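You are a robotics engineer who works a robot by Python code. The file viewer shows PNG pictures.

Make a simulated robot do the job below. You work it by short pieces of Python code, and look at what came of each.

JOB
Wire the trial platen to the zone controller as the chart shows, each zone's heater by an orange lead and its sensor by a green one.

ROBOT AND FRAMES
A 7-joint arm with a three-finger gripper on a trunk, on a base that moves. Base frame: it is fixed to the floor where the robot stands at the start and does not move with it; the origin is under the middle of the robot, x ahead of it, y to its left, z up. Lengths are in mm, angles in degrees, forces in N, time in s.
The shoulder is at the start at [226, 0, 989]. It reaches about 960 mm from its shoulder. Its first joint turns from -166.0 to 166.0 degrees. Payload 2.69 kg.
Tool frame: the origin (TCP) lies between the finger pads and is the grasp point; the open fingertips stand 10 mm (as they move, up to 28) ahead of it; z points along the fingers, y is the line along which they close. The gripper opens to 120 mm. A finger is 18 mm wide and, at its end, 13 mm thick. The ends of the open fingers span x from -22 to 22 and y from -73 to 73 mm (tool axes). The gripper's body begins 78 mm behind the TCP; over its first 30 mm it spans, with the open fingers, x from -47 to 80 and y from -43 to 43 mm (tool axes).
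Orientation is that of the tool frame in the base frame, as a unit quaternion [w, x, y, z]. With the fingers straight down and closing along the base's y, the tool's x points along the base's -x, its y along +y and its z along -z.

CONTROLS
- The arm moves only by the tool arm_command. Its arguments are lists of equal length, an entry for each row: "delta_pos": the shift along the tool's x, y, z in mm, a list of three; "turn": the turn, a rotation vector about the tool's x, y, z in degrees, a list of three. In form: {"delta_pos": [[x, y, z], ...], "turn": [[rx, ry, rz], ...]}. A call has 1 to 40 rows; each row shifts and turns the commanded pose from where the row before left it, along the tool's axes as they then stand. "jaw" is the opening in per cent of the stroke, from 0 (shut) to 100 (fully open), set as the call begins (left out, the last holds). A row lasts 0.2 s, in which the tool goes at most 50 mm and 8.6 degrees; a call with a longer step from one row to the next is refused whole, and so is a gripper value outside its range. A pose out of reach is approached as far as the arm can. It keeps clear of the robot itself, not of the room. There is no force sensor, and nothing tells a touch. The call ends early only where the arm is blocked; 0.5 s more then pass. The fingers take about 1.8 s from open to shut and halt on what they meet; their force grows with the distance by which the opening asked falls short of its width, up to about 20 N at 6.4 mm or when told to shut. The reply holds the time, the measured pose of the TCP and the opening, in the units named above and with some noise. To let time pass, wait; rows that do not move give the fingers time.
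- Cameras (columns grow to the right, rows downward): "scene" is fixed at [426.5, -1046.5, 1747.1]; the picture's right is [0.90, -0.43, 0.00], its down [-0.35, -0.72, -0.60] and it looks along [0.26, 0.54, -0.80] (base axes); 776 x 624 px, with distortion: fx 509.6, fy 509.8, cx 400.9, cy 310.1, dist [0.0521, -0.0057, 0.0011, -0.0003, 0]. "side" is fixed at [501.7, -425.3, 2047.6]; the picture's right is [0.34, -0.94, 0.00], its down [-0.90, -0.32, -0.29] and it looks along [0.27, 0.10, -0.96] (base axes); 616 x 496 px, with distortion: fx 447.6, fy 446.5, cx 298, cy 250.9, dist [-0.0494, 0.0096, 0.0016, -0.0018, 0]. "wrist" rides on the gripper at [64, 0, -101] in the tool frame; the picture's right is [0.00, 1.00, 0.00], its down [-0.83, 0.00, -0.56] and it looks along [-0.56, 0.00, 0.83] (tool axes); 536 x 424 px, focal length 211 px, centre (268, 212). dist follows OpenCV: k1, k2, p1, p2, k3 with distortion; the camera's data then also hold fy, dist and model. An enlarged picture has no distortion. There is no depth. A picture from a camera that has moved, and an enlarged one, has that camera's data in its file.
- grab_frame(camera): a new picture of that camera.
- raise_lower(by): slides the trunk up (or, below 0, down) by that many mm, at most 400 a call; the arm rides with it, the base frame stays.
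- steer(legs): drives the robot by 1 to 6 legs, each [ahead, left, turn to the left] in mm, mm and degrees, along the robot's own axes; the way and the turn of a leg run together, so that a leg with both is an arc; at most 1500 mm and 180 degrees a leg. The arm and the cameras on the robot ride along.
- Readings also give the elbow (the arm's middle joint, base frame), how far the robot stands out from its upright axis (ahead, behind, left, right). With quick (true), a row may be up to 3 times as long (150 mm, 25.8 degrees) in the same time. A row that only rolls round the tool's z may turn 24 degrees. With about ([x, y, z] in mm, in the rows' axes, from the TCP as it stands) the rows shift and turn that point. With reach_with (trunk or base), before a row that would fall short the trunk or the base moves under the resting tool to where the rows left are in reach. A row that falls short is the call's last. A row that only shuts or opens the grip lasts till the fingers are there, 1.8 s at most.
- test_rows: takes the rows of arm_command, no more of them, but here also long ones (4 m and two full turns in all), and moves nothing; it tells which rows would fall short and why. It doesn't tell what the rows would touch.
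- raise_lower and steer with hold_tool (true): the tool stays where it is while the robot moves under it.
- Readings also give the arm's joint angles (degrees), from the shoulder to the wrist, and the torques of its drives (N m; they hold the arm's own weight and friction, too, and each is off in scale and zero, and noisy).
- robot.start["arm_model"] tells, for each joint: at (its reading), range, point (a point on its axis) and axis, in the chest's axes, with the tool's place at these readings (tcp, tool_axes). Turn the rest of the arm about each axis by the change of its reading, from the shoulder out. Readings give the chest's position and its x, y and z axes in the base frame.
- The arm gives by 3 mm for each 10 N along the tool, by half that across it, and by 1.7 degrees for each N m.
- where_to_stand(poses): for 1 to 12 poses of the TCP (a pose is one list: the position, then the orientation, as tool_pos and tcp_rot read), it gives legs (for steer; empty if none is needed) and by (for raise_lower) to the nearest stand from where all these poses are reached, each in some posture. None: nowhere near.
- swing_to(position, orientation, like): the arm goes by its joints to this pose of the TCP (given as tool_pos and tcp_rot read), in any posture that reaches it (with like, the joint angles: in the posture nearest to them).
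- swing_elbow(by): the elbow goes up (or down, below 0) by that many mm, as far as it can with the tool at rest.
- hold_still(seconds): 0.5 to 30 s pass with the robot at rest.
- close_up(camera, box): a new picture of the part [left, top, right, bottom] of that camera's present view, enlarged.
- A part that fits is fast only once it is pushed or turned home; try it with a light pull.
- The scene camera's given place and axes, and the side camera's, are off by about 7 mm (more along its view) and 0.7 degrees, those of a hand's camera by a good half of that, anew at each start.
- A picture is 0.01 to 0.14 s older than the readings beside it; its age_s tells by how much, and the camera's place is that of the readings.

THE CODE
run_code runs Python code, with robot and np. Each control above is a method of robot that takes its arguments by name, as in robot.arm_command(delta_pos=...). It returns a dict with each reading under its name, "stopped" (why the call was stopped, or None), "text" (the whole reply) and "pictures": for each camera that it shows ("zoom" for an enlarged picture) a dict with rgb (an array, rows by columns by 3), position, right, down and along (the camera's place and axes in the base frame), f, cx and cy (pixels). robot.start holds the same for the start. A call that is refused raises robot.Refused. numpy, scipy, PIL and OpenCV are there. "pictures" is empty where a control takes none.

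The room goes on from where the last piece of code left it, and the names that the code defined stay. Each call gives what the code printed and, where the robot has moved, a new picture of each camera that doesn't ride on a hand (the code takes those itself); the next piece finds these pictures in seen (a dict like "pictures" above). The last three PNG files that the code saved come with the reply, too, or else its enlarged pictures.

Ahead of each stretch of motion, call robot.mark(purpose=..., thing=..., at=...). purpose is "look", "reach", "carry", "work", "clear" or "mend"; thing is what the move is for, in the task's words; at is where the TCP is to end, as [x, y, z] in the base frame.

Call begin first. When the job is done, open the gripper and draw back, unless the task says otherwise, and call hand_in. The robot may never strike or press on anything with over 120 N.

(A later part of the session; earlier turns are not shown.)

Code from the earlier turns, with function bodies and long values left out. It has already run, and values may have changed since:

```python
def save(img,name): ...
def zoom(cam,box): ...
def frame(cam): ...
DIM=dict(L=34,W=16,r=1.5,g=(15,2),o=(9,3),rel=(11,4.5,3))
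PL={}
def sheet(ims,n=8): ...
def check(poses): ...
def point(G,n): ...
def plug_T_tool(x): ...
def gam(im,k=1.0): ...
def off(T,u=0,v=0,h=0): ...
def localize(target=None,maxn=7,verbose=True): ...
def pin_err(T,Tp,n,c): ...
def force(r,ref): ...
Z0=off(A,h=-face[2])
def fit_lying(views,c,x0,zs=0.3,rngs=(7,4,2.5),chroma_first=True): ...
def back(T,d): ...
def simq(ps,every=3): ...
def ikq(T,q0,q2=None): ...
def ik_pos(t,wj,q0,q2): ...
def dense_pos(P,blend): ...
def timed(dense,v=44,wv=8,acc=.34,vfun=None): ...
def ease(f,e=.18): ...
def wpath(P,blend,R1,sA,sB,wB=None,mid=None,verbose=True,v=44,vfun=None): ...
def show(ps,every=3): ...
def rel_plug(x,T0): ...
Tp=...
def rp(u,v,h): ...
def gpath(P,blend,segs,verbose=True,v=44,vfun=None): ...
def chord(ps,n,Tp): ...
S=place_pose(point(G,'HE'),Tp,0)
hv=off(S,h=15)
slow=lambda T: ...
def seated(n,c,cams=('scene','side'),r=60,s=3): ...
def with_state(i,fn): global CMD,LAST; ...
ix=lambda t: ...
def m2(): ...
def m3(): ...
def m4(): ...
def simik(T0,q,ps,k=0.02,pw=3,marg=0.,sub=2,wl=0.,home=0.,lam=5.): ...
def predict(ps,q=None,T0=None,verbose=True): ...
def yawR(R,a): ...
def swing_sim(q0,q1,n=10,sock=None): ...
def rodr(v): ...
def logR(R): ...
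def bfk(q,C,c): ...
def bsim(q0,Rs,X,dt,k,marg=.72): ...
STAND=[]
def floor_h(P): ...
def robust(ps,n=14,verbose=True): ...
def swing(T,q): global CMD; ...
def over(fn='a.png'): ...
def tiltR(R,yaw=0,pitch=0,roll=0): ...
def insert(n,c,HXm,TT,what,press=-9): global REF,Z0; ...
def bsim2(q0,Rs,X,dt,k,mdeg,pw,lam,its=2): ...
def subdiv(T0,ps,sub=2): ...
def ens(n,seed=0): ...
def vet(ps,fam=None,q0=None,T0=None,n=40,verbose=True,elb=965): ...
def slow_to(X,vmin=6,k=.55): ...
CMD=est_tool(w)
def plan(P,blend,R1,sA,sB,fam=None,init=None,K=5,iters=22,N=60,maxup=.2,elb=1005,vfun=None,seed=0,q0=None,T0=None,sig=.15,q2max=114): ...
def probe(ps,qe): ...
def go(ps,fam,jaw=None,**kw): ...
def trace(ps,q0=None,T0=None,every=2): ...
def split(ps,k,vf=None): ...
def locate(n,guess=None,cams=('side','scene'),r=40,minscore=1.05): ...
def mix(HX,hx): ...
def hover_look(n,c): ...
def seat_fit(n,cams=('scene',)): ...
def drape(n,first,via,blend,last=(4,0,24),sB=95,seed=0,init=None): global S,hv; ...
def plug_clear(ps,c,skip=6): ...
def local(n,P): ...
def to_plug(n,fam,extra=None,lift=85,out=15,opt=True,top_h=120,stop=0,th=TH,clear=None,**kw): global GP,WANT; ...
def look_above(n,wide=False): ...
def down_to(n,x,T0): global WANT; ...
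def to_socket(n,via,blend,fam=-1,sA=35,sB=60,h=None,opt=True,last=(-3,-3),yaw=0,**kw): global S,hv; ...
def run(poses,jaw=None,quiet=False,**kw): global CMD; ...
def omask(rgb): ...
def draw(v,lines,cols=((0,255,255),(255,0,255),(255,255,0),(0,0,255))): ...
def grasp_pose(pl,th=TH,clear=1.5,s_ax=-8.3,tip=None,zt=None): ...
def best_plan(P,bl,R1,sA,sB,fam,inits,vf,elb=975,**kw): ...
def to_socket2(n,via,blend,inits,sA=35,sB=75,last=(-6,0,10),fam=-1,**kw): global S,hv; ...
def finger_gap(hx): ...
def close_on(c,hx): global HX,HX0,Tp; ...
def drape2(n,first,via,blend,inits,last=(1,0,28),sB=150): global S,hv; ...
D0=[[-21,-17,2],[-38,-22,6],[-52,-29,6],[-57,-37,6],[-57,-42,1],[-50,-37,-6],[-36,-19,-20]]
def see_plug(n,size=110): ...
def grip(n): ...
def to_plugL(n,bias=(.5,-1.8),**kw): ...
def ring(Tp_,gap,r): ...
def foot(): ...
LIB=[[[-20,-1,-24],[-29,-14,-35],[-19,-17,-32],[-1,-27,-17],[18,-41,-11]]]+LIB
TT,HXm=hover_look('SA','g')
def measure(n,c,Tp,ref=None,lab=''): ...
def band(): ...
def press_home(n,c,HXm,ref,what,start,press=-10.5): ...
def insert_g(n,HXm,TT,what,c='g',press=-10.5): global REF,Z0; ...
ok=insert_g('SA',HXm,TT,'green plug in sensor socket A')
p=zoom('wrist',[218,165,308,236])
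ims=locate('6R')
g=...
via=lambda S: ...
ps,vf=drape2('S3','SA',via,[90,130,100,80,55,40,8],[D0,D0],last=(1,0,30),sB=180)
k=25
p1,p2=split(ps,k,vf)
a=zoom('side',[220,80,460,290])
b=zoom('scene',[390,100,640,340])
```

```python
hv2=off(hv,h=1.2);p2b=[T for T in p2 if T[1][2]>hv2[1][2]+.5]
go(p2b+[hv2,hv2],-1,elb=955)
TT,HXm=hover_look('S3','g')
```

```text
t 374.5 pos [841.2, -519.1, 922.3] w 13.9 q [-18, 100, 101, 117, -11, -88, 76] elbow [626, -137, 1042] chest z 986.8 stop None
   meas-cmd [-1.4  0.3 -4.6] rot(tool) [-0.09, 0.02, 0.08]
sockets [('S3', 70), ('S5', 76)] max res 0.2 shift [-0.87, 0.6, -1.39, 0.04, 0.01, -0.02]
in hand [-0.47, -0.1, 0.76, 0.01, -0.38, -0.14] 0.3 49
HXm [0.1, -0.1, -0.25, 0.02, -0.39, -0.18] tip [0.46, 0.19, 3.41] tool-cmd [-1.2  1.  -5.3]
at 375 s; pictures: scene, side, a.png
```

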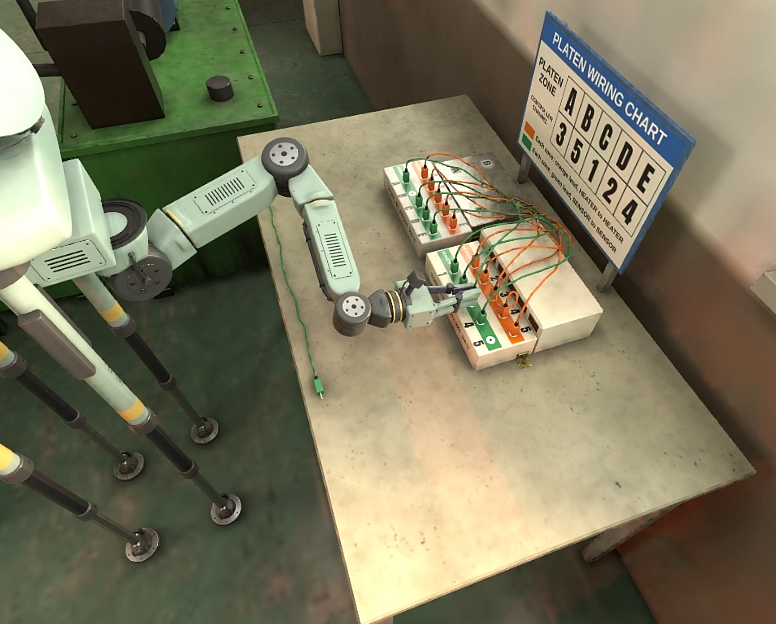

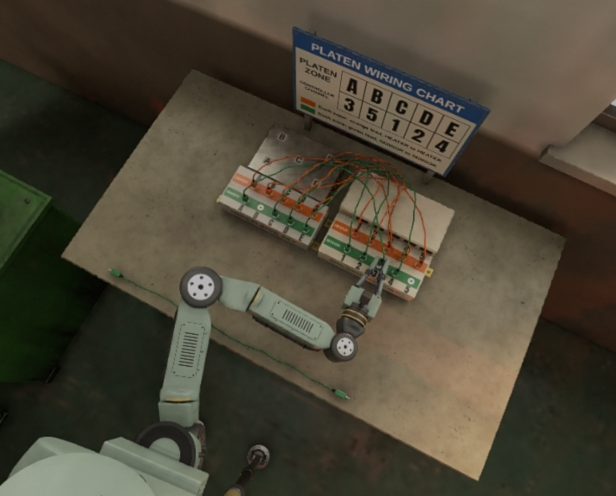

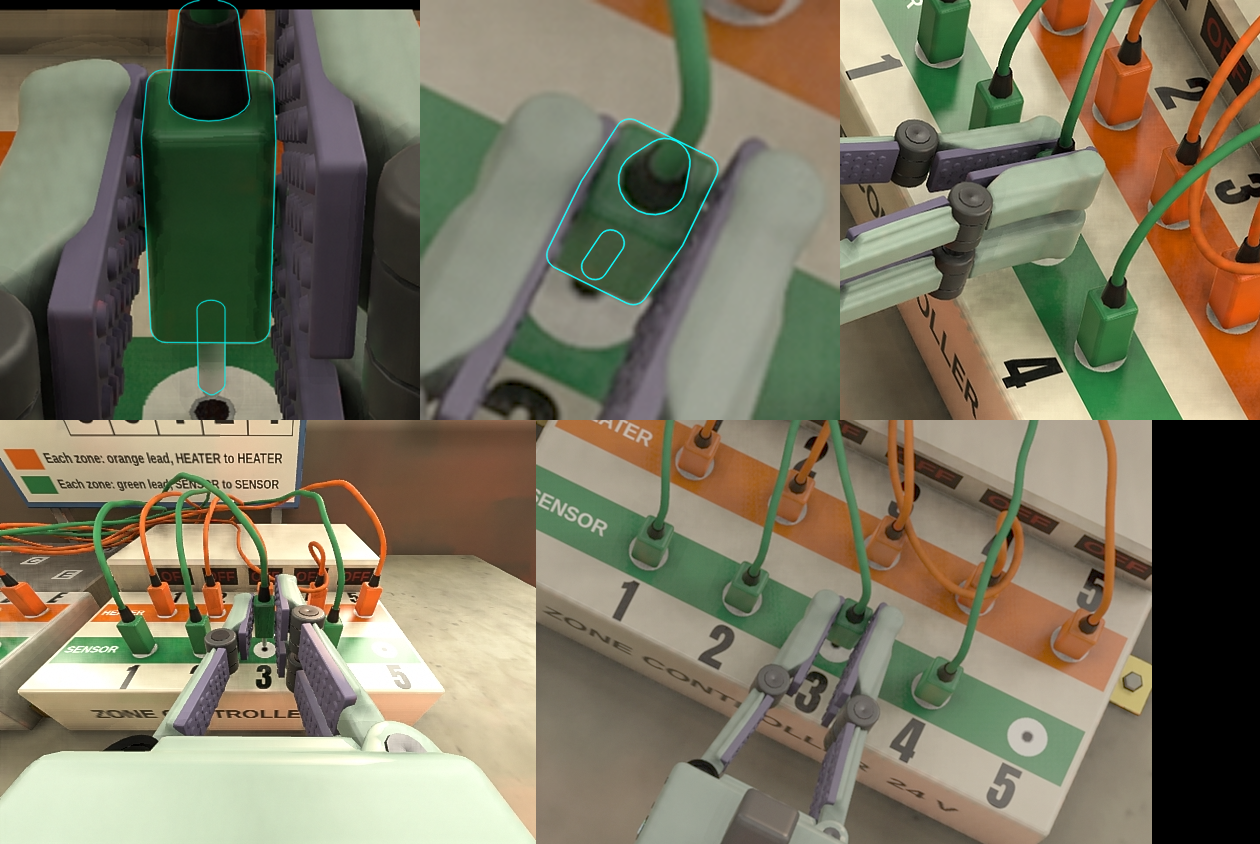

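```python
ok=insert_g('S3',HXm,TT,'green plug in controller sensor socket 3')
p=zoom('wrist',[218,165,308,236])
ims=locate('10L');save(sheet(ims+[p['rgb']]),'a.png')
if ok:
    g,ps,ok2=to_plugL('10L',iters=32);print(ok2,check(ps));trace(ps,every=3)
```

```text
entered tip [-0.13, 0.11, -3.7] face [-0.18, 0.09, 10.3] n 2 F [ 2.1 -1.1  2.1]
pressed tip [-0.77, 0.95, -13.56] face [-1.03, 0.96, 0.44] n 0 F [ 0.   1.8 15.4]
foot [(318, 17), (368, 8)]
pulled tip [0.34, 0.18, -14.06] face [0.33, 0.18, -0.06] n 0 F [ 4.1 -1.7 -2.2]
foot [(318, 19), (371, 9)]
HOLDS
10L scores [1.4, 0.68] [608.2, 173.0, 824.6, 81.8] row [-399.7  236.3] moved [-0.  0.] 0.26 62
position error 37.39491644336794
32 rows; elbow min 1030, end 1062..1130; fam 1.00; err 60.9/80.4; step 18/27; margin 0 j2; hand clr 31 wrist 109; end [-102, 107, 88, 108, 81, 86, 92] BAD
plan cost 69.6 -> 23.9 offsets [[-17, -12, -50], [-24, 5, -44], [-24, 13, -42], [-25, 18, -28], [-23, 9, -22]]
33 rows; elbow min 1007, end 1062..1117; fam 1.00; err 0.7/0.9; step 15/16; margin 3 j2; hand clr 31 wrist 109; end [-102, 105, 86, 108, 83, 89, 91] OK
True every row is in reach
0 [ -74. -418.   34.] [-18, 99, 102, 117, -10, -88, 76] 1033
3 [-143. -407.   80.] [-24, 102, 96, 131, -13, -93, 77] 1061
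6 [-167. -373.  128.] [-50, 102, 88, 140, -7, -55, 83] 1065
9 [-185. -333.  139.] [-67, 95, 87, 134, 3, -9, 86] 1020
12 [-218. -249.  132.] [-78, 102, 86, 123, 3, 31, 83] 1068
15 [-261. -142.  122.] [-84, 112, 86, 109, 9, 64, 79] 1126
18 [-309.  -21.  111.] [-87, 114, 85, 97, 22, 89, 82] 1139
21 [-353.   90.  102.] [-94, 112, 80, 94, 40, 98, 98] 1128
24 [-382.  163.   94.] [-101, 115, 78, 100, 59, 95, 97] 1149
27 [-399.  217.   13.] [-102, 110, 84, 107, 77, 90, 92] 1111
30 [-399.  221.  -18.] [-102, 105, 85, 108, 82, 89, 91] 1086
33 [-399.  222.  -28.] [-102, 104, 85, 108, 84, 90, 91] 1075
at 378 s; pictures: scene, side, a.png
```

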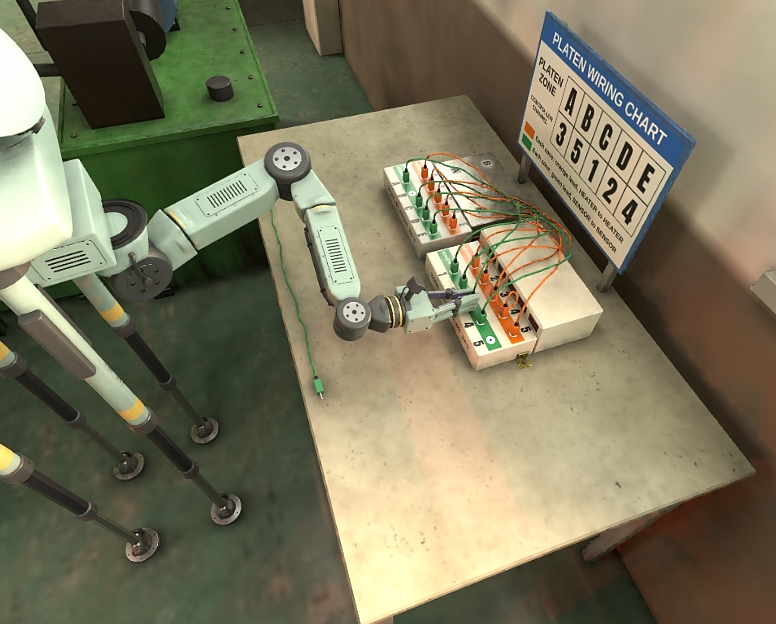

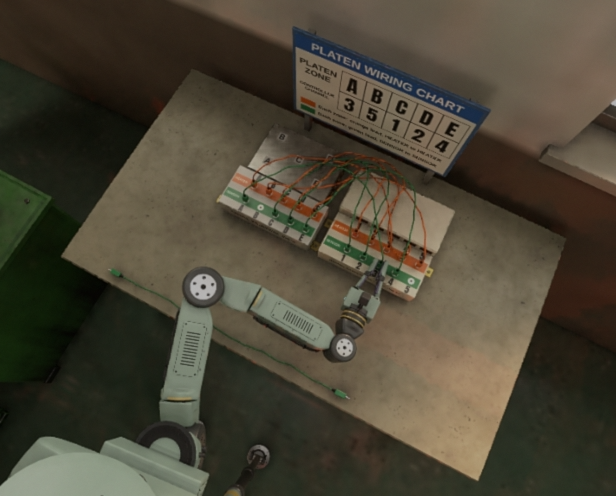

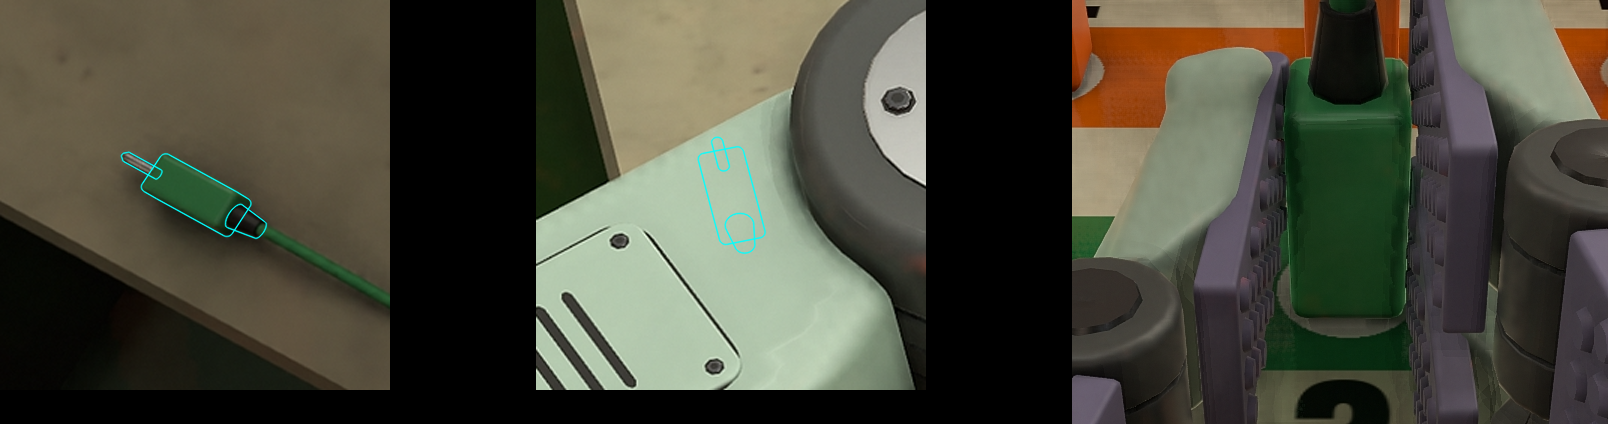

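```python
robot.mark(purpose='reach',thing='green lead for zone B, left plug',at=g[1].tolist())
go(ps,1,jaw=24)
grip('10L')
_=seat_fit('S3')
LIB=[[[-24,-13,-22],[-25,-22,-26],[-17,-22,-24],[-1,-25,-10],[6,-35,0]]]+LIB
ps,ok=to_socket2('SB',lambda S:[CMD[1]+[15,-25,160],rp(-190,50,225),off(S,-50,-1,75)[1]],[80,80,45],[LIB[0],LIB[1],LIB[2]],sA=35,sB=80,last=(-4,0,12),iters=32)
print(ok,len(ps));trace(ps,every=3)
```

```text
t 385.4 pos [605.2, 161.1, 851.4] w 24.3 q [-102, 104, 86, 108, 83, 89, 92] elbow [240, 134, 1077] chest z 988.9 stop None
   meas-cmd [-1.8  2.   1.2] rot(tool) [0.04, 0.28, 0.37]
10L seen [608.0, 172.4, 825.3, 82.1] vs fixed [-0.2, -0.5, 0.7, 0.2] 0.35 [260, 260] tool-cmd [-1.   2.3  0.2]
rel [0.47, -0.36, -0.01, -0.01, -0.25, -0.47] vs wanted [ 0.8 -0.4 -0.6 -0.  -0.2 -0.5]
t 386.2 pos [604.5, 161.0, 849.4] w 14.8 q [-102, 104, 86, 108, 83, 89, 92] elbow [240, 134, 1077] chest z 988.8 stop None
   meas-cmd [-2.5  1.9 -0.8] rot(tool) [-0.31, -0.03, 0.32]
in hand [-0.74, -0.1, 1.26, 0.01, -0.23, -0.06] 0.13 48
HX [-0.2, -0.1, 0.3, 0.01, -0.23, -0.06] finger gap 1.38
S3 gap 0.11 yaw -0.5 0.21 92
plan cost 21.4 -> 20.1 offsets [[-17, -10, -27], [-28, -15, -30], [-24, -16, -31], [-7, -22, -16], [1, -33, -1]]
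32 rows; elbow min 1003, end 1010..1093; fam -1.00; err 1.1/1.3; step 15/16; margin 4 j2; hand clr 36 wrist 122; end [-74, 103, 102, 124, 4, -41, 73] OK
plan cost 32.3 -> 20.2 offsets [[-18, -9, -29], [-30, -18, -33], [-20, -19, -31], [-6, -24, -15], [2, -33, -1]]
32 rows; elbow min 1003, end 1007..1090; fam -1.00; err 1.0/1.2; step 15/17; margin 5 j2; hand clr 36 wrist 122; end [-74, 102, 102, 124, 4, -41, 74] OK
plan cost 48.2 -> 20.2 offsets [[-25, -11, -24], [-32, -16, -28], [-23, -17, -25], [-5, -22, -15], [2, -33, -1]]
31 rows; elbow min 1003, end 1011..1095; fam -1.00; err 1.2/1.5; step 15/17; margin 4 j2; hand clr 36 wrist 122; end [-74, 103, 102, 124, 4, -41, 72] OK
chose 1
plug clearance 23 at [-85. -49.  67.] | hand 35 [ 22.  33. -20.] [-399.  222.  -24.]
True 34
0 [-397.  220.  -13.] [-102, 105, 85, 107, 82, 91, 91] 1083
3 [-387.  207.   73.] [-101, 104, 73, 98, 69, 97, 104] 1087
6 [-372.  194.  113.] [-98, 100, 69, 84, 54, 103, 115] 1063
9 [-346.  173.  146.] [-94, 96, 69, 75, 37, 103, 111] 1039
12 [-284.  123.  180.] [-93, 92, 69, 82, 27, 85, 95] 1016
15 [-234.   84.  202.] [-101, 93, 70, 103, 31, 50, 78] 1021
18 [-199.   52.  204.] [-104, 93, 78, 121, 38, 11, 70] 1014
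21 [-162.    8.  174.] [-97, 101, 91, 132, 28, -28, 69] 1061
24 [-129.  -38.  117.] [-86, 115, 95, 133, -1, -37, 66] 1141
27 [-83. -49.  65.] [-76, 106, 101, 126, 2, -41, 72] 1081
30 [-74. -49.  50.] [-74, 103, 102, 124, 3, -41, 73] 1061
33 [-74. -49.  48.] [-74, 102, 102, 124, 3, -41, 74] 1056
at 386 s; pictures: scene, side, a.png
```

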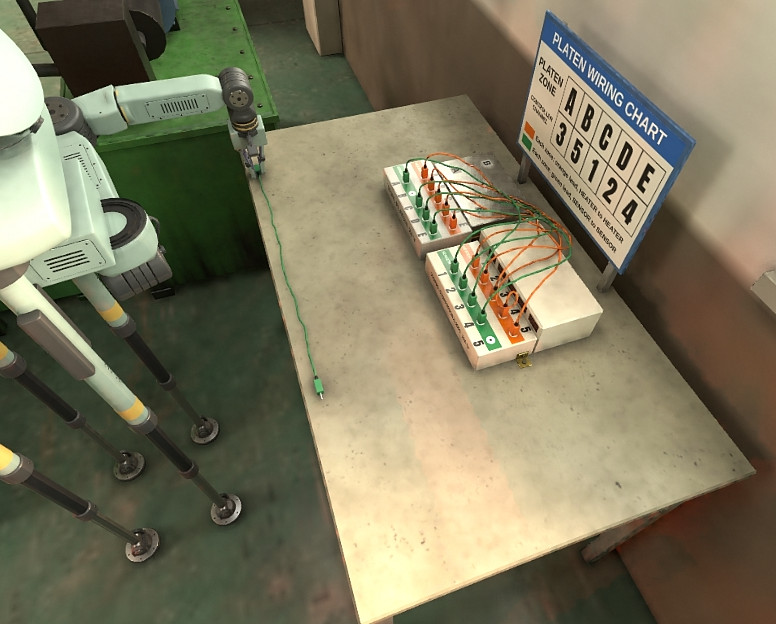

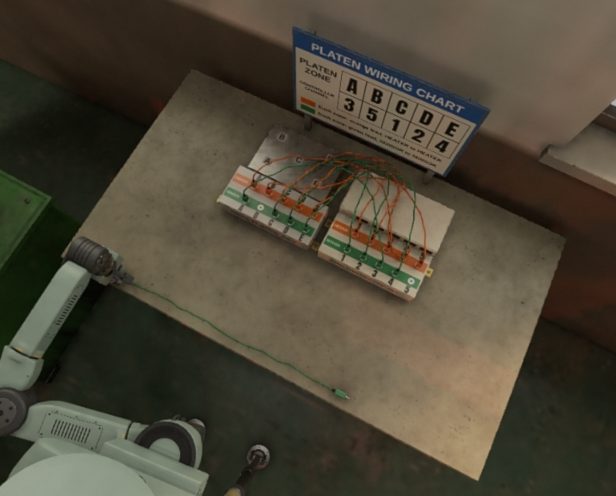

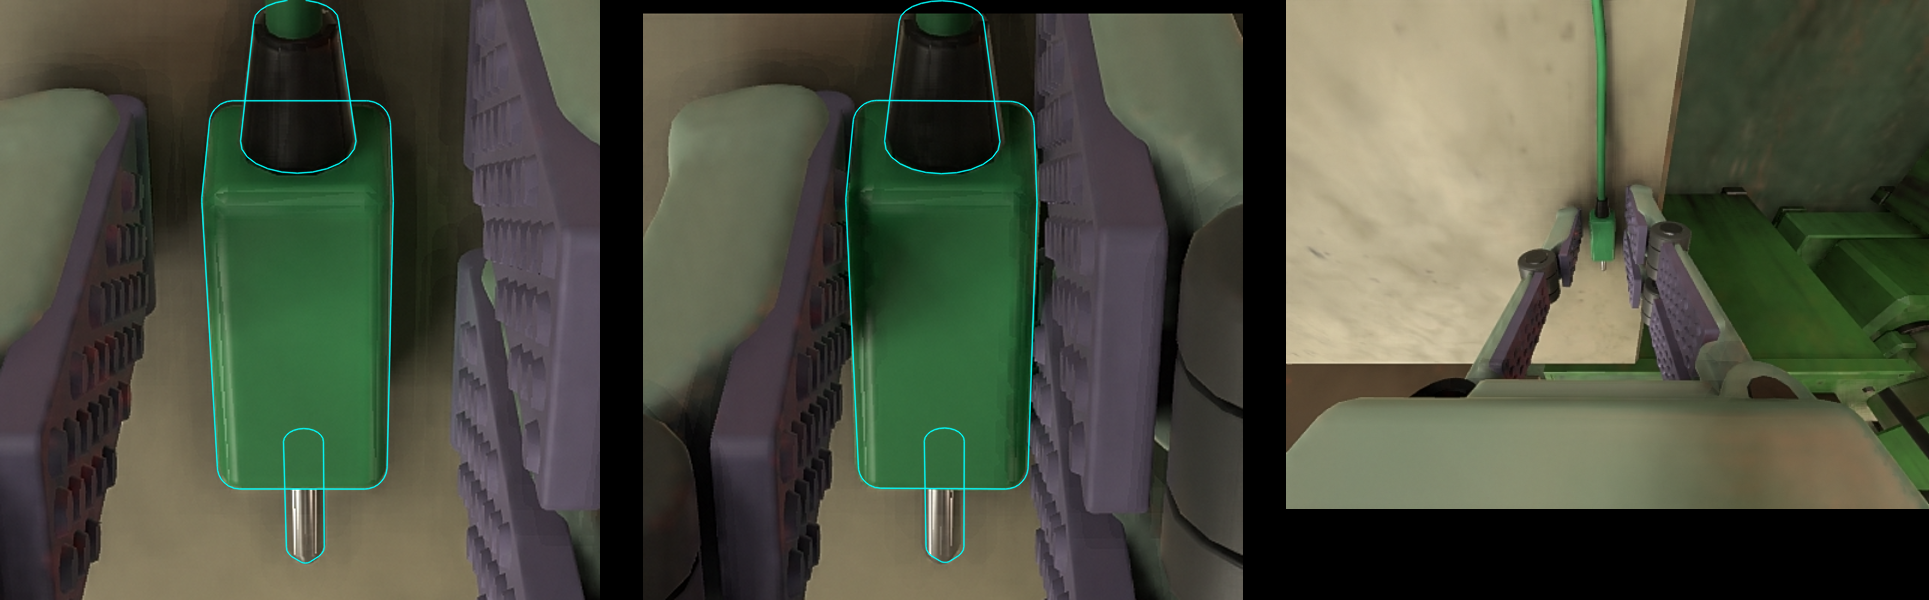

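```python
robot.mark(purpose='carry',thing='green lead to platen zone B sensor socket',at=S[1].tolist())
r=go(ps,-1)
TT,HXm=hover_look('SB','g')
```

```text
t 393.5 pos [891.4, -152.7, 922.8] w 14.8 q [-74, 102, 102, 124, 3, -41, 74] elbow [406, 116, 1060] chest z 986.8 stop None
   meas-cmd [-0.7  1.  -3. ] rot(tool) [-0.11, -0.36, 0.05]
sockets [('SB', 66)] max res 0.1 shift [-1.12, 0.31, -1.1, 0.0, 0.02, 0.0]
in hand [-1.07, -0.1, 1.87, 0.0, -0.19, 0.02] 0.11 48
HXm [-0.18, -0.1, 0.31, 0.01, -0.23, -0.02] tip [0.11, 1.03, 2.79] tool-cmd [-1.   1.6 -4.2]
at 394 s; pictures: scene, side, a.png
```

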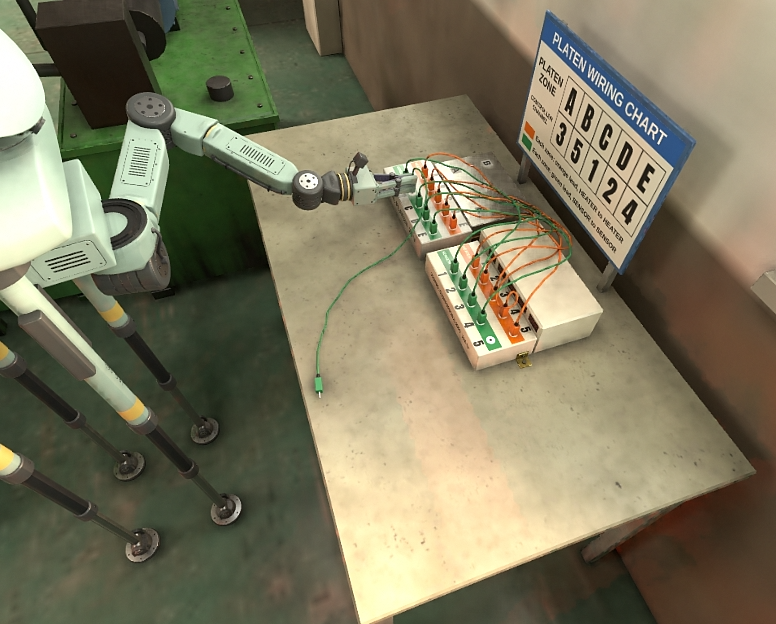

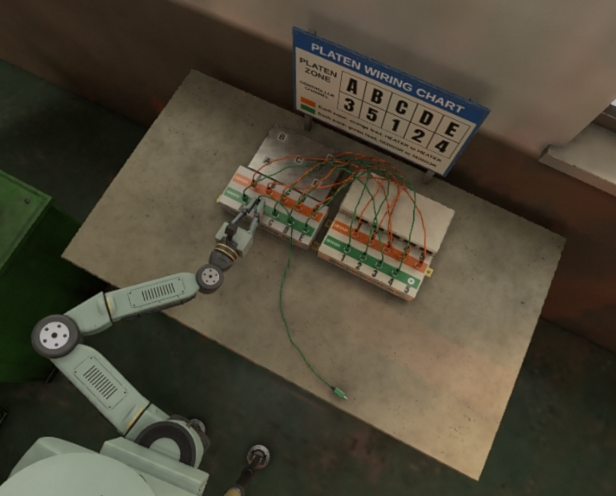

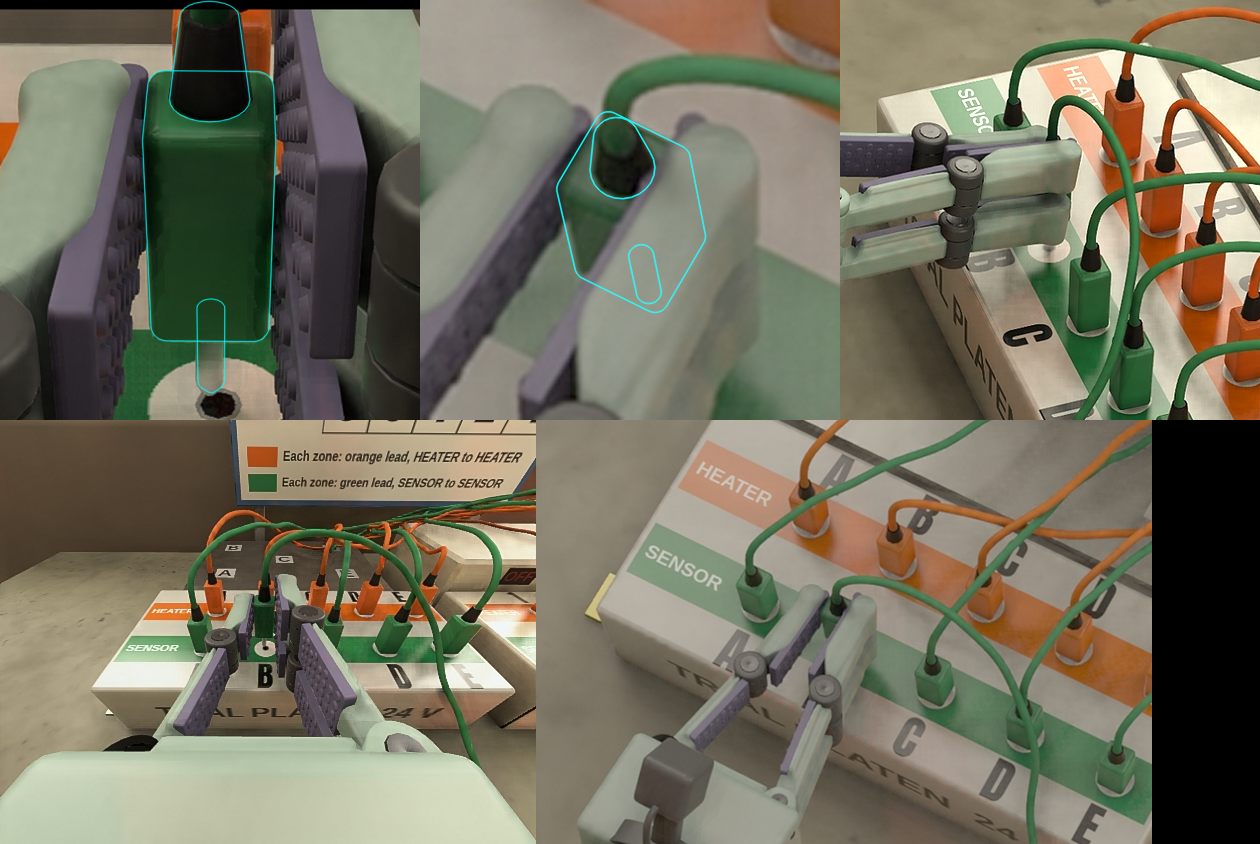

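```python
ok=insert_g('SB',HXm,TT,'green plug in sensor socket B')
p=zoom('wrist',[218,165,308,236])
ims=locate('10R');save(sheet(ims+[p['rgb']]),'a.png')
if ok:
    p0=PL['10R'].copy();PL['10R']=p0+[0,-1.1,0,0]
    g,ps,ok2=to_plug('10R',-1,opt=True,iters=26,out=0);PL['10R']=p0;print(ok2,check(ps));trace(ps,every=3)
```

```text
entered tip [0.12, -0.18, -4.36] face [0.12, -0.21, 9.64] n 1 F [2.  1.1 2.5]
pressed tip [0.16, -0.44, -13.69] face [-0.04, -0.5, 0.31] n 0 F [ 3.3  3.1 16.4]
foot [(317, 17), (367, 7), (394, 6)]
pulled tip [0.22, -0.98, -13.58] face [0.29, -0.98, 0.42] n 0 F [ 1.5  0.2 -4.4]
foot [(317, 19), (371, 7)]
HOLDS
10R scores [1.39, 1.32] [512.7, -528.7, 824.4, 252.5] row [-398.7 -471.9] moved [1.3 3.2] 0.27 140
25 rows; elbow min 1039, end 1039..1098; fam -1.00; err 1.3/2.0; step 17/17; margin 0 j2; hand clr 31 wrist 109; end [-18, 101, 79, 127, -105, -84, -3] OK
plan cost 27.6 -> 14.5 offsets [[-21, 5, 22], [-18, 9, 19], [-15, 5, 13], [-10, 5, 8], [-6, 2, 4]]
26 rows; elbow min 1039, end 1039..1093; fam -1.00; err 0.9/1.0; step 11/11; margin 7 j4; hand clr 31 wrist 109; end [-18, 100, 79, 127, -104, -85, -3] OK
True every row is in reach
0 [-74. -50.  33.] [-74, 100, 103, 124, 5, -42, 74] 1044
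3 [-141.  -59.   79.] [-82, 107, 96, 138, -6, -48, 73] 1091
6 [-159.  -86.  124.] [-75, 111, 80, 139, -37, -69, 66] 1124
9 [-185. -126.  137.] [-65, 109, 69, 135, -61, -89, 57] 1119
12 [-247. -220.  124.] [-52, 109, 60, 131, -86, -99, 45] 1119
15 [-316. -326.  108.] [-38, 110, 61, 125, -107, -100, 25] 1129
18 [-384. -432.   78.] [-23, 109, 66, 122, -117, -92, 3] 1116
21 [-396. -457.   -3.] [-19, 102, 76, 126, -108, -86, -2] 1073
24 [-396. -460.  -23.] [-18, 100, 78, 127, -105, -85, -3] 1059
27 [-396. -461.  -28.] [-18, 100, 79, 127, -104, -85, -3] 1054
at 397 s; pictures: scene, side, a.png
```

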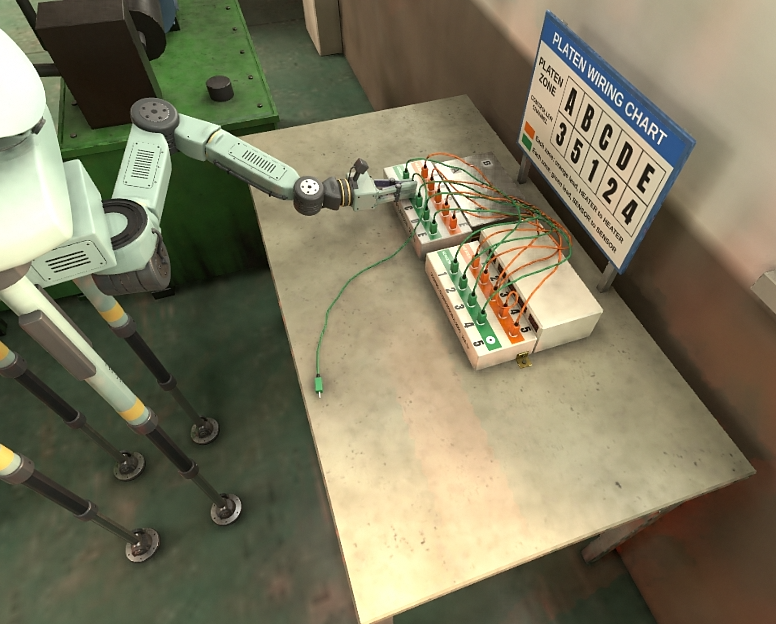

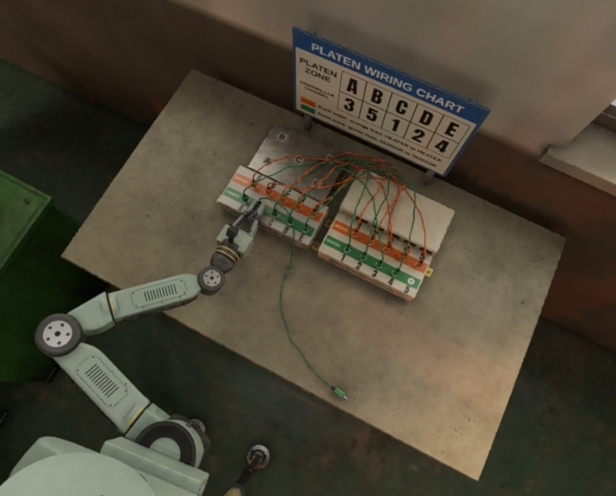

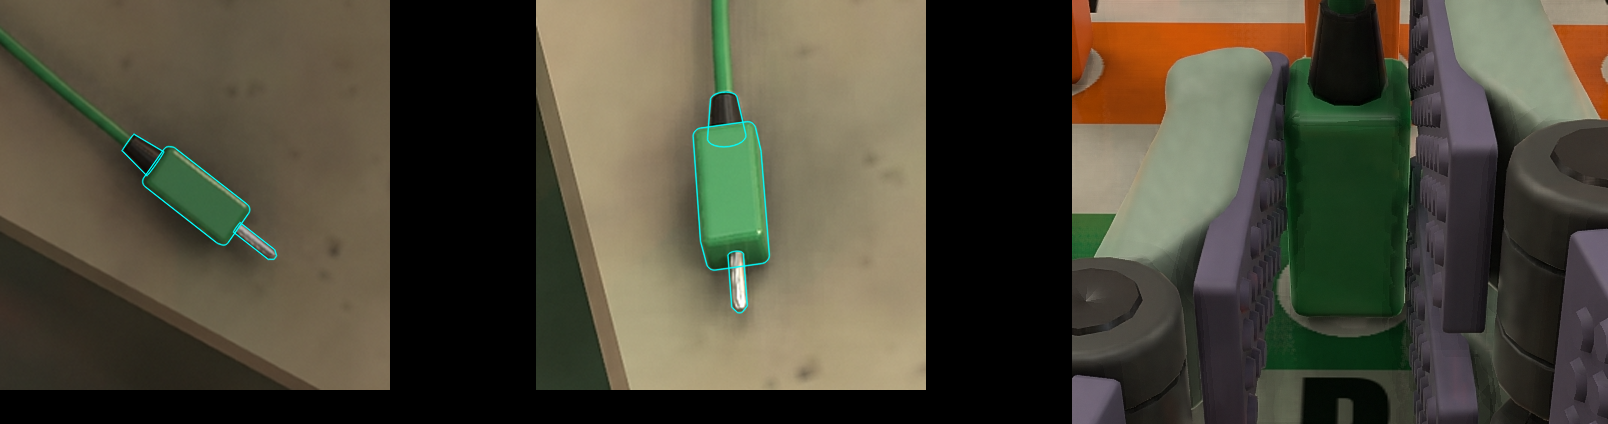

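```python
robot.mark(purpose='reach',thing='free plug of the zone B green lead',at=g[1].tolist())
go(ps,-1,jaw=24)
grip('10R')
_=seat_fit('SB')
ini=[np.zeros((5,3)).tolist(),[[-15,-10,0],[-25,-20,0],[-30,-25,-5],[-28,-22,-10],[-18,-12,-12]]]
ps,ok=to_socket2('S5',lambda S:[CMD[1]+[15,-12,170],rp(-200,-520,195),off(S,-35,-4,85)[1]],[80,80,45],ini,sA=35,sB=70,last=(-3,-1,13),iters=28)
ps=ps[:-3]+[off(hv,h=1.2)]*2 if ps[-3][1][2]<hv[1][2]+1.5 else ps[:-2]+[off(hv,h=1.2)]*2
print(ok,len(ps));trace(ps,every=2);print([round(chord([T],'SB',Tp)) for T in ps]);print([round(T[1][2]-hv[1][2],1) for T in ps[-6:]])
```

```text
t 403.0 pos [515.5, -515.1, 850.8] w 24.8 q [-19, 104, 80, 127, -106, -82, -3] elbow [616, -134, 1078] chest z 988.4 stop None
   meas-cmd [-0.8  3.1  0.8] rot(tool) [-0.2, 0.32, -0.01]
10R seen [512.1, -528.1, 826.0, 252.0] vs fixed [-0.6, 0.6, 1.6, -0.4] 0.3 [236, 237] tool-cmd [-0.3  2.6  1.1]
rel [-1.48, -0.02, 0.2, 0.22, -0.23, 0.4] vs wanted [-1.2 -0.  -0.4  0.2 -0.2  0.4]
t 403.8 pos [516.5, -516.8, 850.3] w 13.7 q [-19, 103, 80, 127, -106, -82, -3] elbow [617, -138, 1076] chest z 988.2 stop None
   meas-cmd [0.2 1.4 0.3] rot(tool) [-0.09, -0.02, -0.02]
in hand [-2.16, -0.1, 0.97, -0.02, -0.22, 0.17] 0.12 49
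HX [-1.76, -0.1, 0.26, -0.02, -0.22, 0.17] finger gap 2.96
SB gap 0.01 yaw -1.5 0.18 85
plan cost 31.1 -> 12.6 offsets [[-6, -1, -8], [-13, 5, -10], [-15, 10, -15], [-12, 13, -17], [-8, 11, -14]]
25 rows; elbow min 1017, end 1017..1085; fam -1.00; err 0.4/0.4; step 9/9; margin 7 j2; hand clr 36 wrist 123; end [-2, 102, 104, 105, -17, -91, 73] OK
plan cost 20.9 -> 12.4 offsets [[-7, -2, -11], [-12, 4, -15], [-14, 8, -19], [-13, 12, -19], [-12, 15, -13]]
25 rows; elbow min 1017, end 1017..1087; fam -1.00; err 0.3/0.4; step 8/9; margin 7 j2; hand clr 36 wrist 123; end [-2, 102, 104, 105, -17, -91, 73] OK
chose 1
plug clearance 25 at [ -81. -515.   71.] | hand 35 [ 22.  33. -20.] [-396. -461.  -24.]
True 26
0 [-395. -462.  -13.] [-18, 104, 78, 126, -108, -83, -2] 1080
2 [-389. -466.   53.] [-17, 107, 70, 122, -112, -90, 4] 1107
4 [-382. -469.   93.] [-15, 110, 65, 121, -108, -95, 14] 1124
6 [-355. -477.  137.] [-14, 112, 61, 119, -102, -99, 28] 1139
8 [-310. -490.  162.] [-13, 113, 62, 116, -93, -98, 44] 1142
10 [-263. -503.  176.] [-13, 112, 64, 114, -81, -96, 59] 1140
12 [-197. -516.  178.] [-12, 111, 70, 112, -66, -90, 70] 1131
14 [-164. -519.  163.] [-9, 112, 80, 113, -51, -91, 72] 1128
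16 [-140. -518.  143.] [-6, 112, 90, 113, -36, -94, 73] 1123
18 [ -97. -516.   96.] [-3, 108, 101, 109, -23, -93, 74] 1093
20 [ -80. -515.   68.] [-2, 105, 103, 106, -19, -91, 73] 1071
22 [ -75. -514.   55.] [-2, 103, 104, 106, -18, -91, 73] 1060
24 [ -74. -514.   51.] [-2, 102, 104, 105, -17, -91, 73] 1055
[535, 530, 526, 524, 522, 519, 516, 512, 509, 506, 505, 504, 501, 497, 494, 490, 487, 481, 474, 470, 468, 467, 466, 466, 466, 466]
[np.float64(18.4), np.float64(10.9), np.float64(5.5), np.float64(1.8), np.float64(1.2), np.float64(1.2)]
at 404 s; pictures: scene, side, a.png
```

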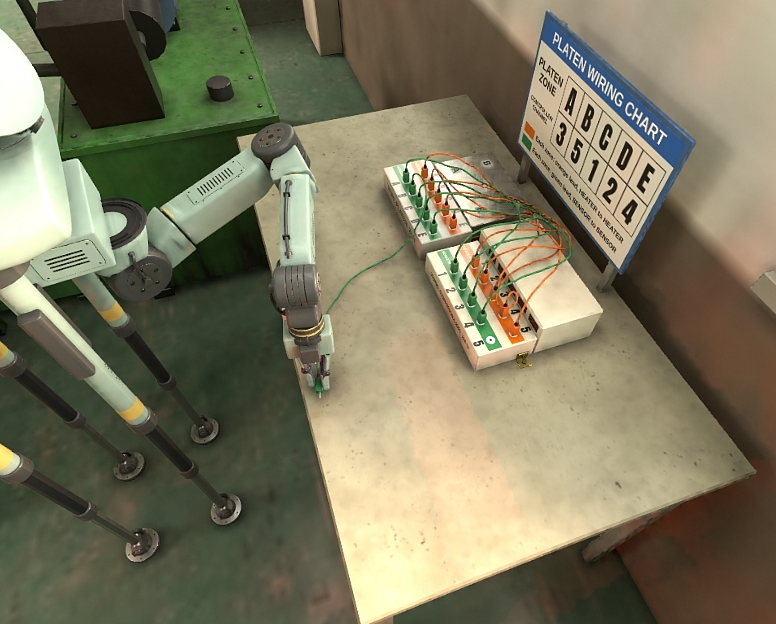

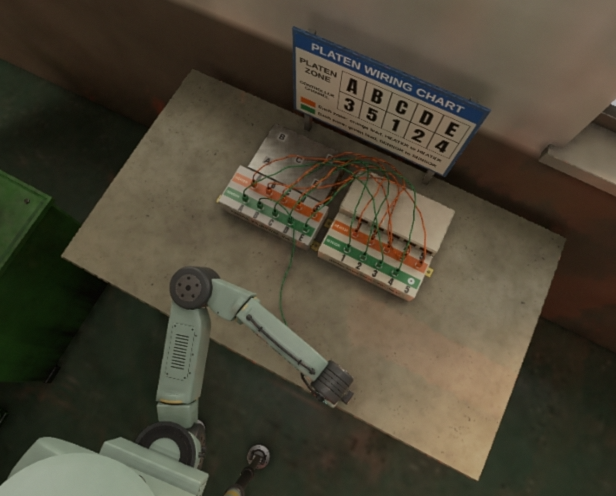

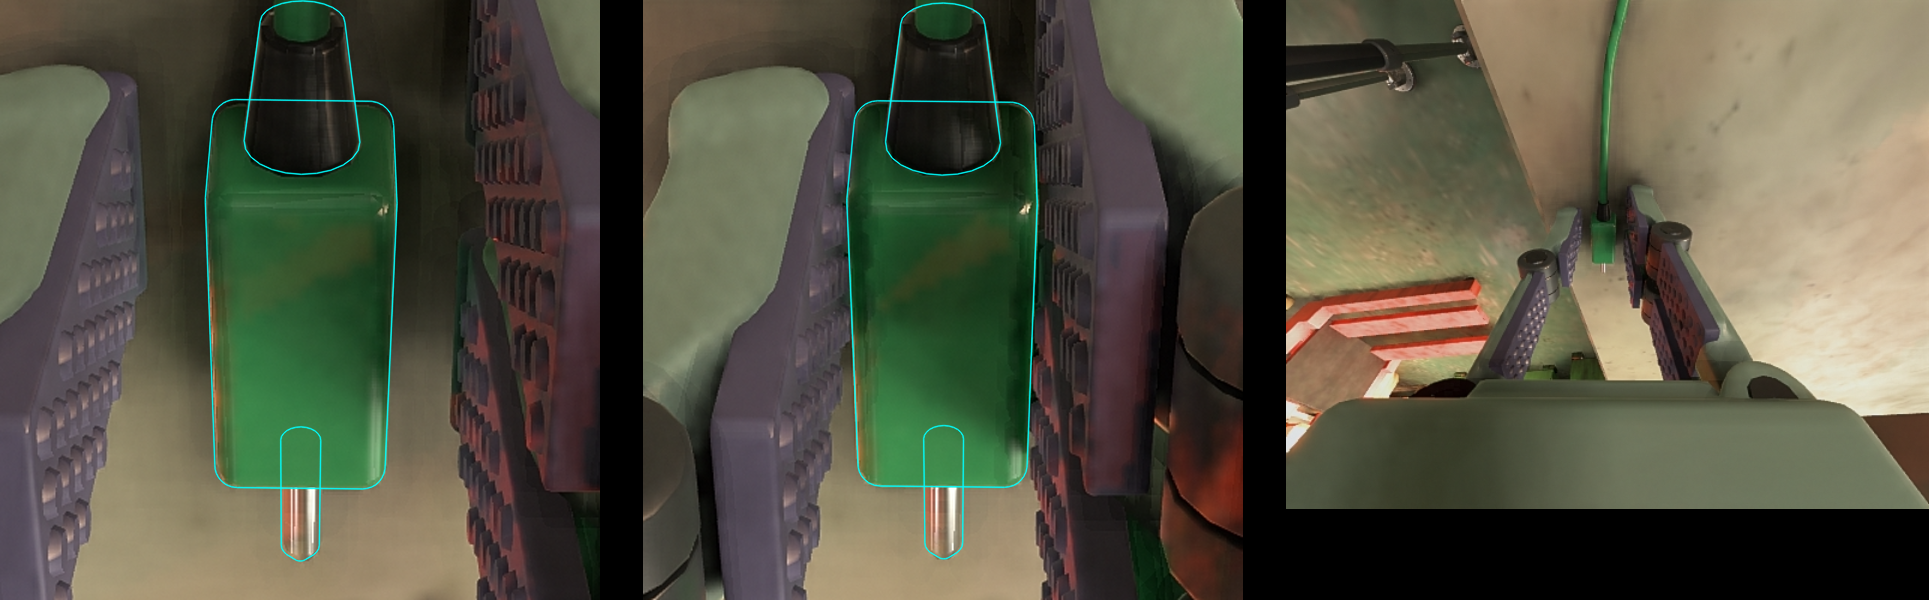

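```python
robot.mark(purpose='carry',thing='green lead of zone B to controller sensor socket 5',at=S[1].tolist())
r=go(ps,-1)
TT,HXm=hover_look('S5','g')
```

```text
t 409.1 pos [826.5, -613.1, 925.5] w 13.7 q [-2, 103, 104, 106, -17, -91, 72] elbow [630, -234, 1060] chest z 989.4 stop None
   meas-cmd [-2.5  1.2 -3. ] rot(tool) [-0.08, -0.1, 0.04]
sockets [('S5', 68)] max res 0.2 shift [-1.67, -0.55, -1.52, -0.0, 0.03, -0.01]
in hand [-2.49, -0.1, 1.55, 0.02, -0.19, -0.62] 0.22 48
HXm [-1.76, -0.1, 0.26, -0.02, -0.22, -0.23] tip [-2.22, 0.24, 4.41] tool-cmd [-3.5  1.3 -3.9]
at 409 s; pictures: scene, side, a.png
```

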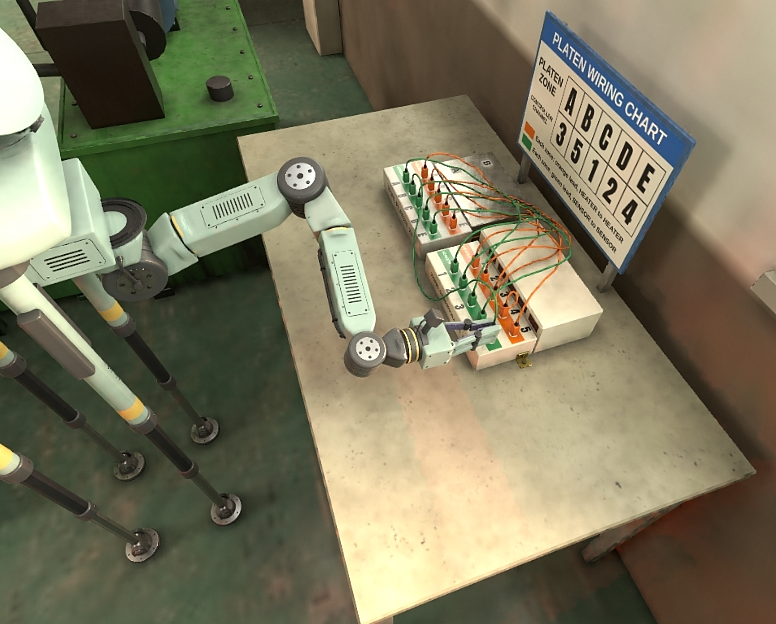

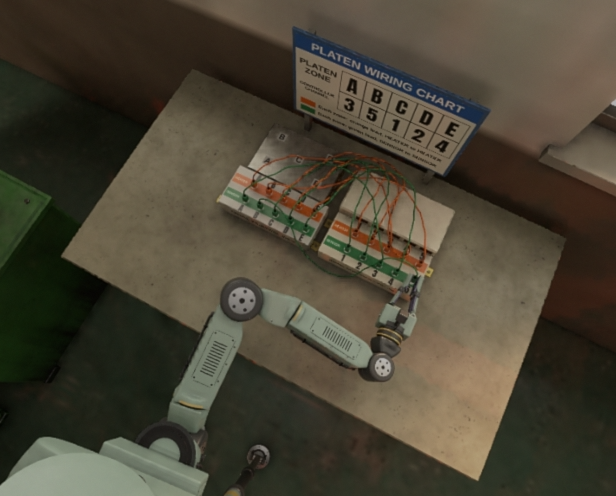

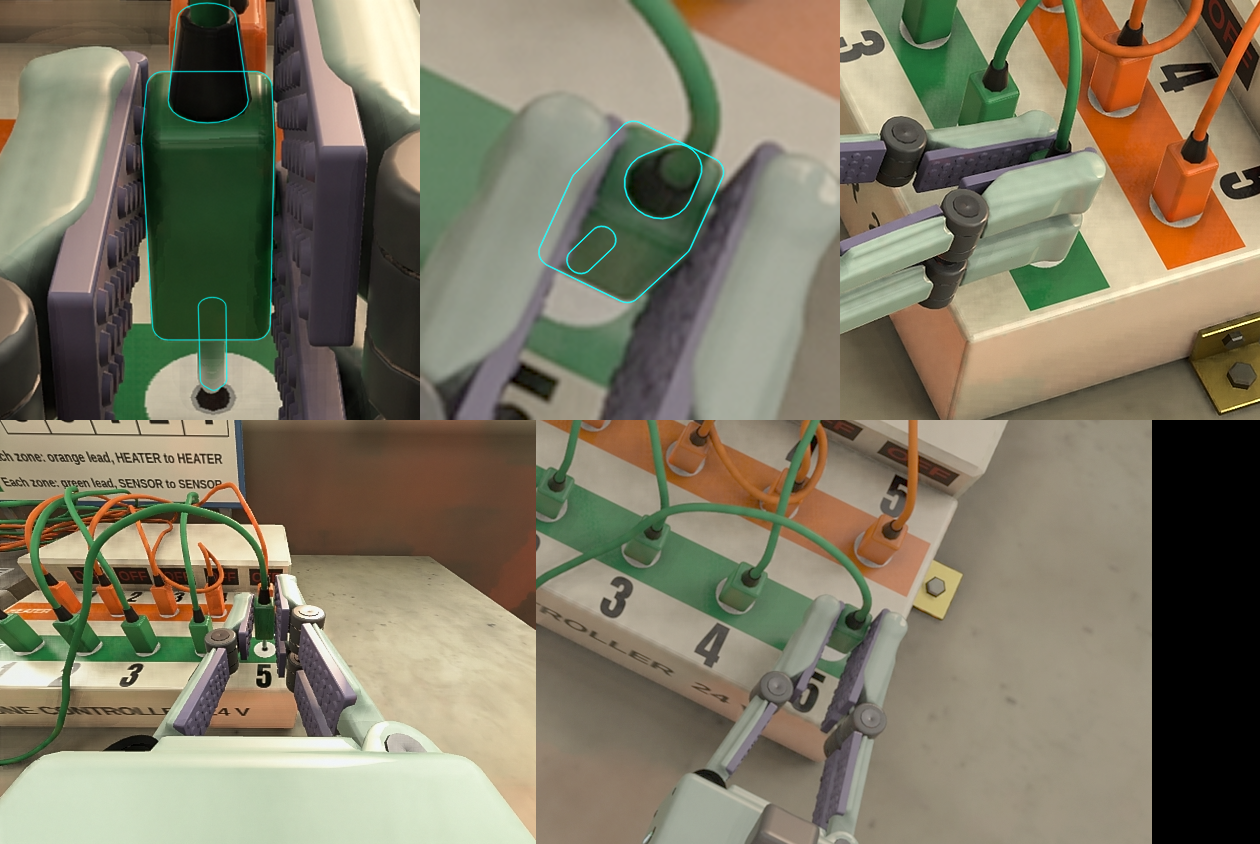

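```python
ok=insert_g('S5',HXm,TT,'green plug in controller sensor socket 5')
p=zoom('wrist',[218,165,308,236]);w=frame('wrist');save(sheet([p['rgb'],w['rgb']]),'a.png')
```

```text
over tip [0.8, 0.01, 1.03] face [0.81, 0.09, 15.03] n 1 F [ 0.5  0.3 -0.2]
entered tip [-0.41, 0.02, -4.19] face [-0.44, 0.14, 9.81] n 1 F [0.3 0.3 3. ]
pressed tip [-0.04, 0.68, -13.86] face [-0.27, 0.82, 0.13] n 0 F [-1.5  2.2 16.2]
foot [(328, 16), (377, 9)]
pulled tip [0.6, 0.27, -13.46] face [0.67, 0.35, 0.54] n 0 F [-1.2  1.1 -2.4]
foot [(327, 20), (382, 8)]
HOLDS
at 413 s; pictures: scene, side, a.png
```

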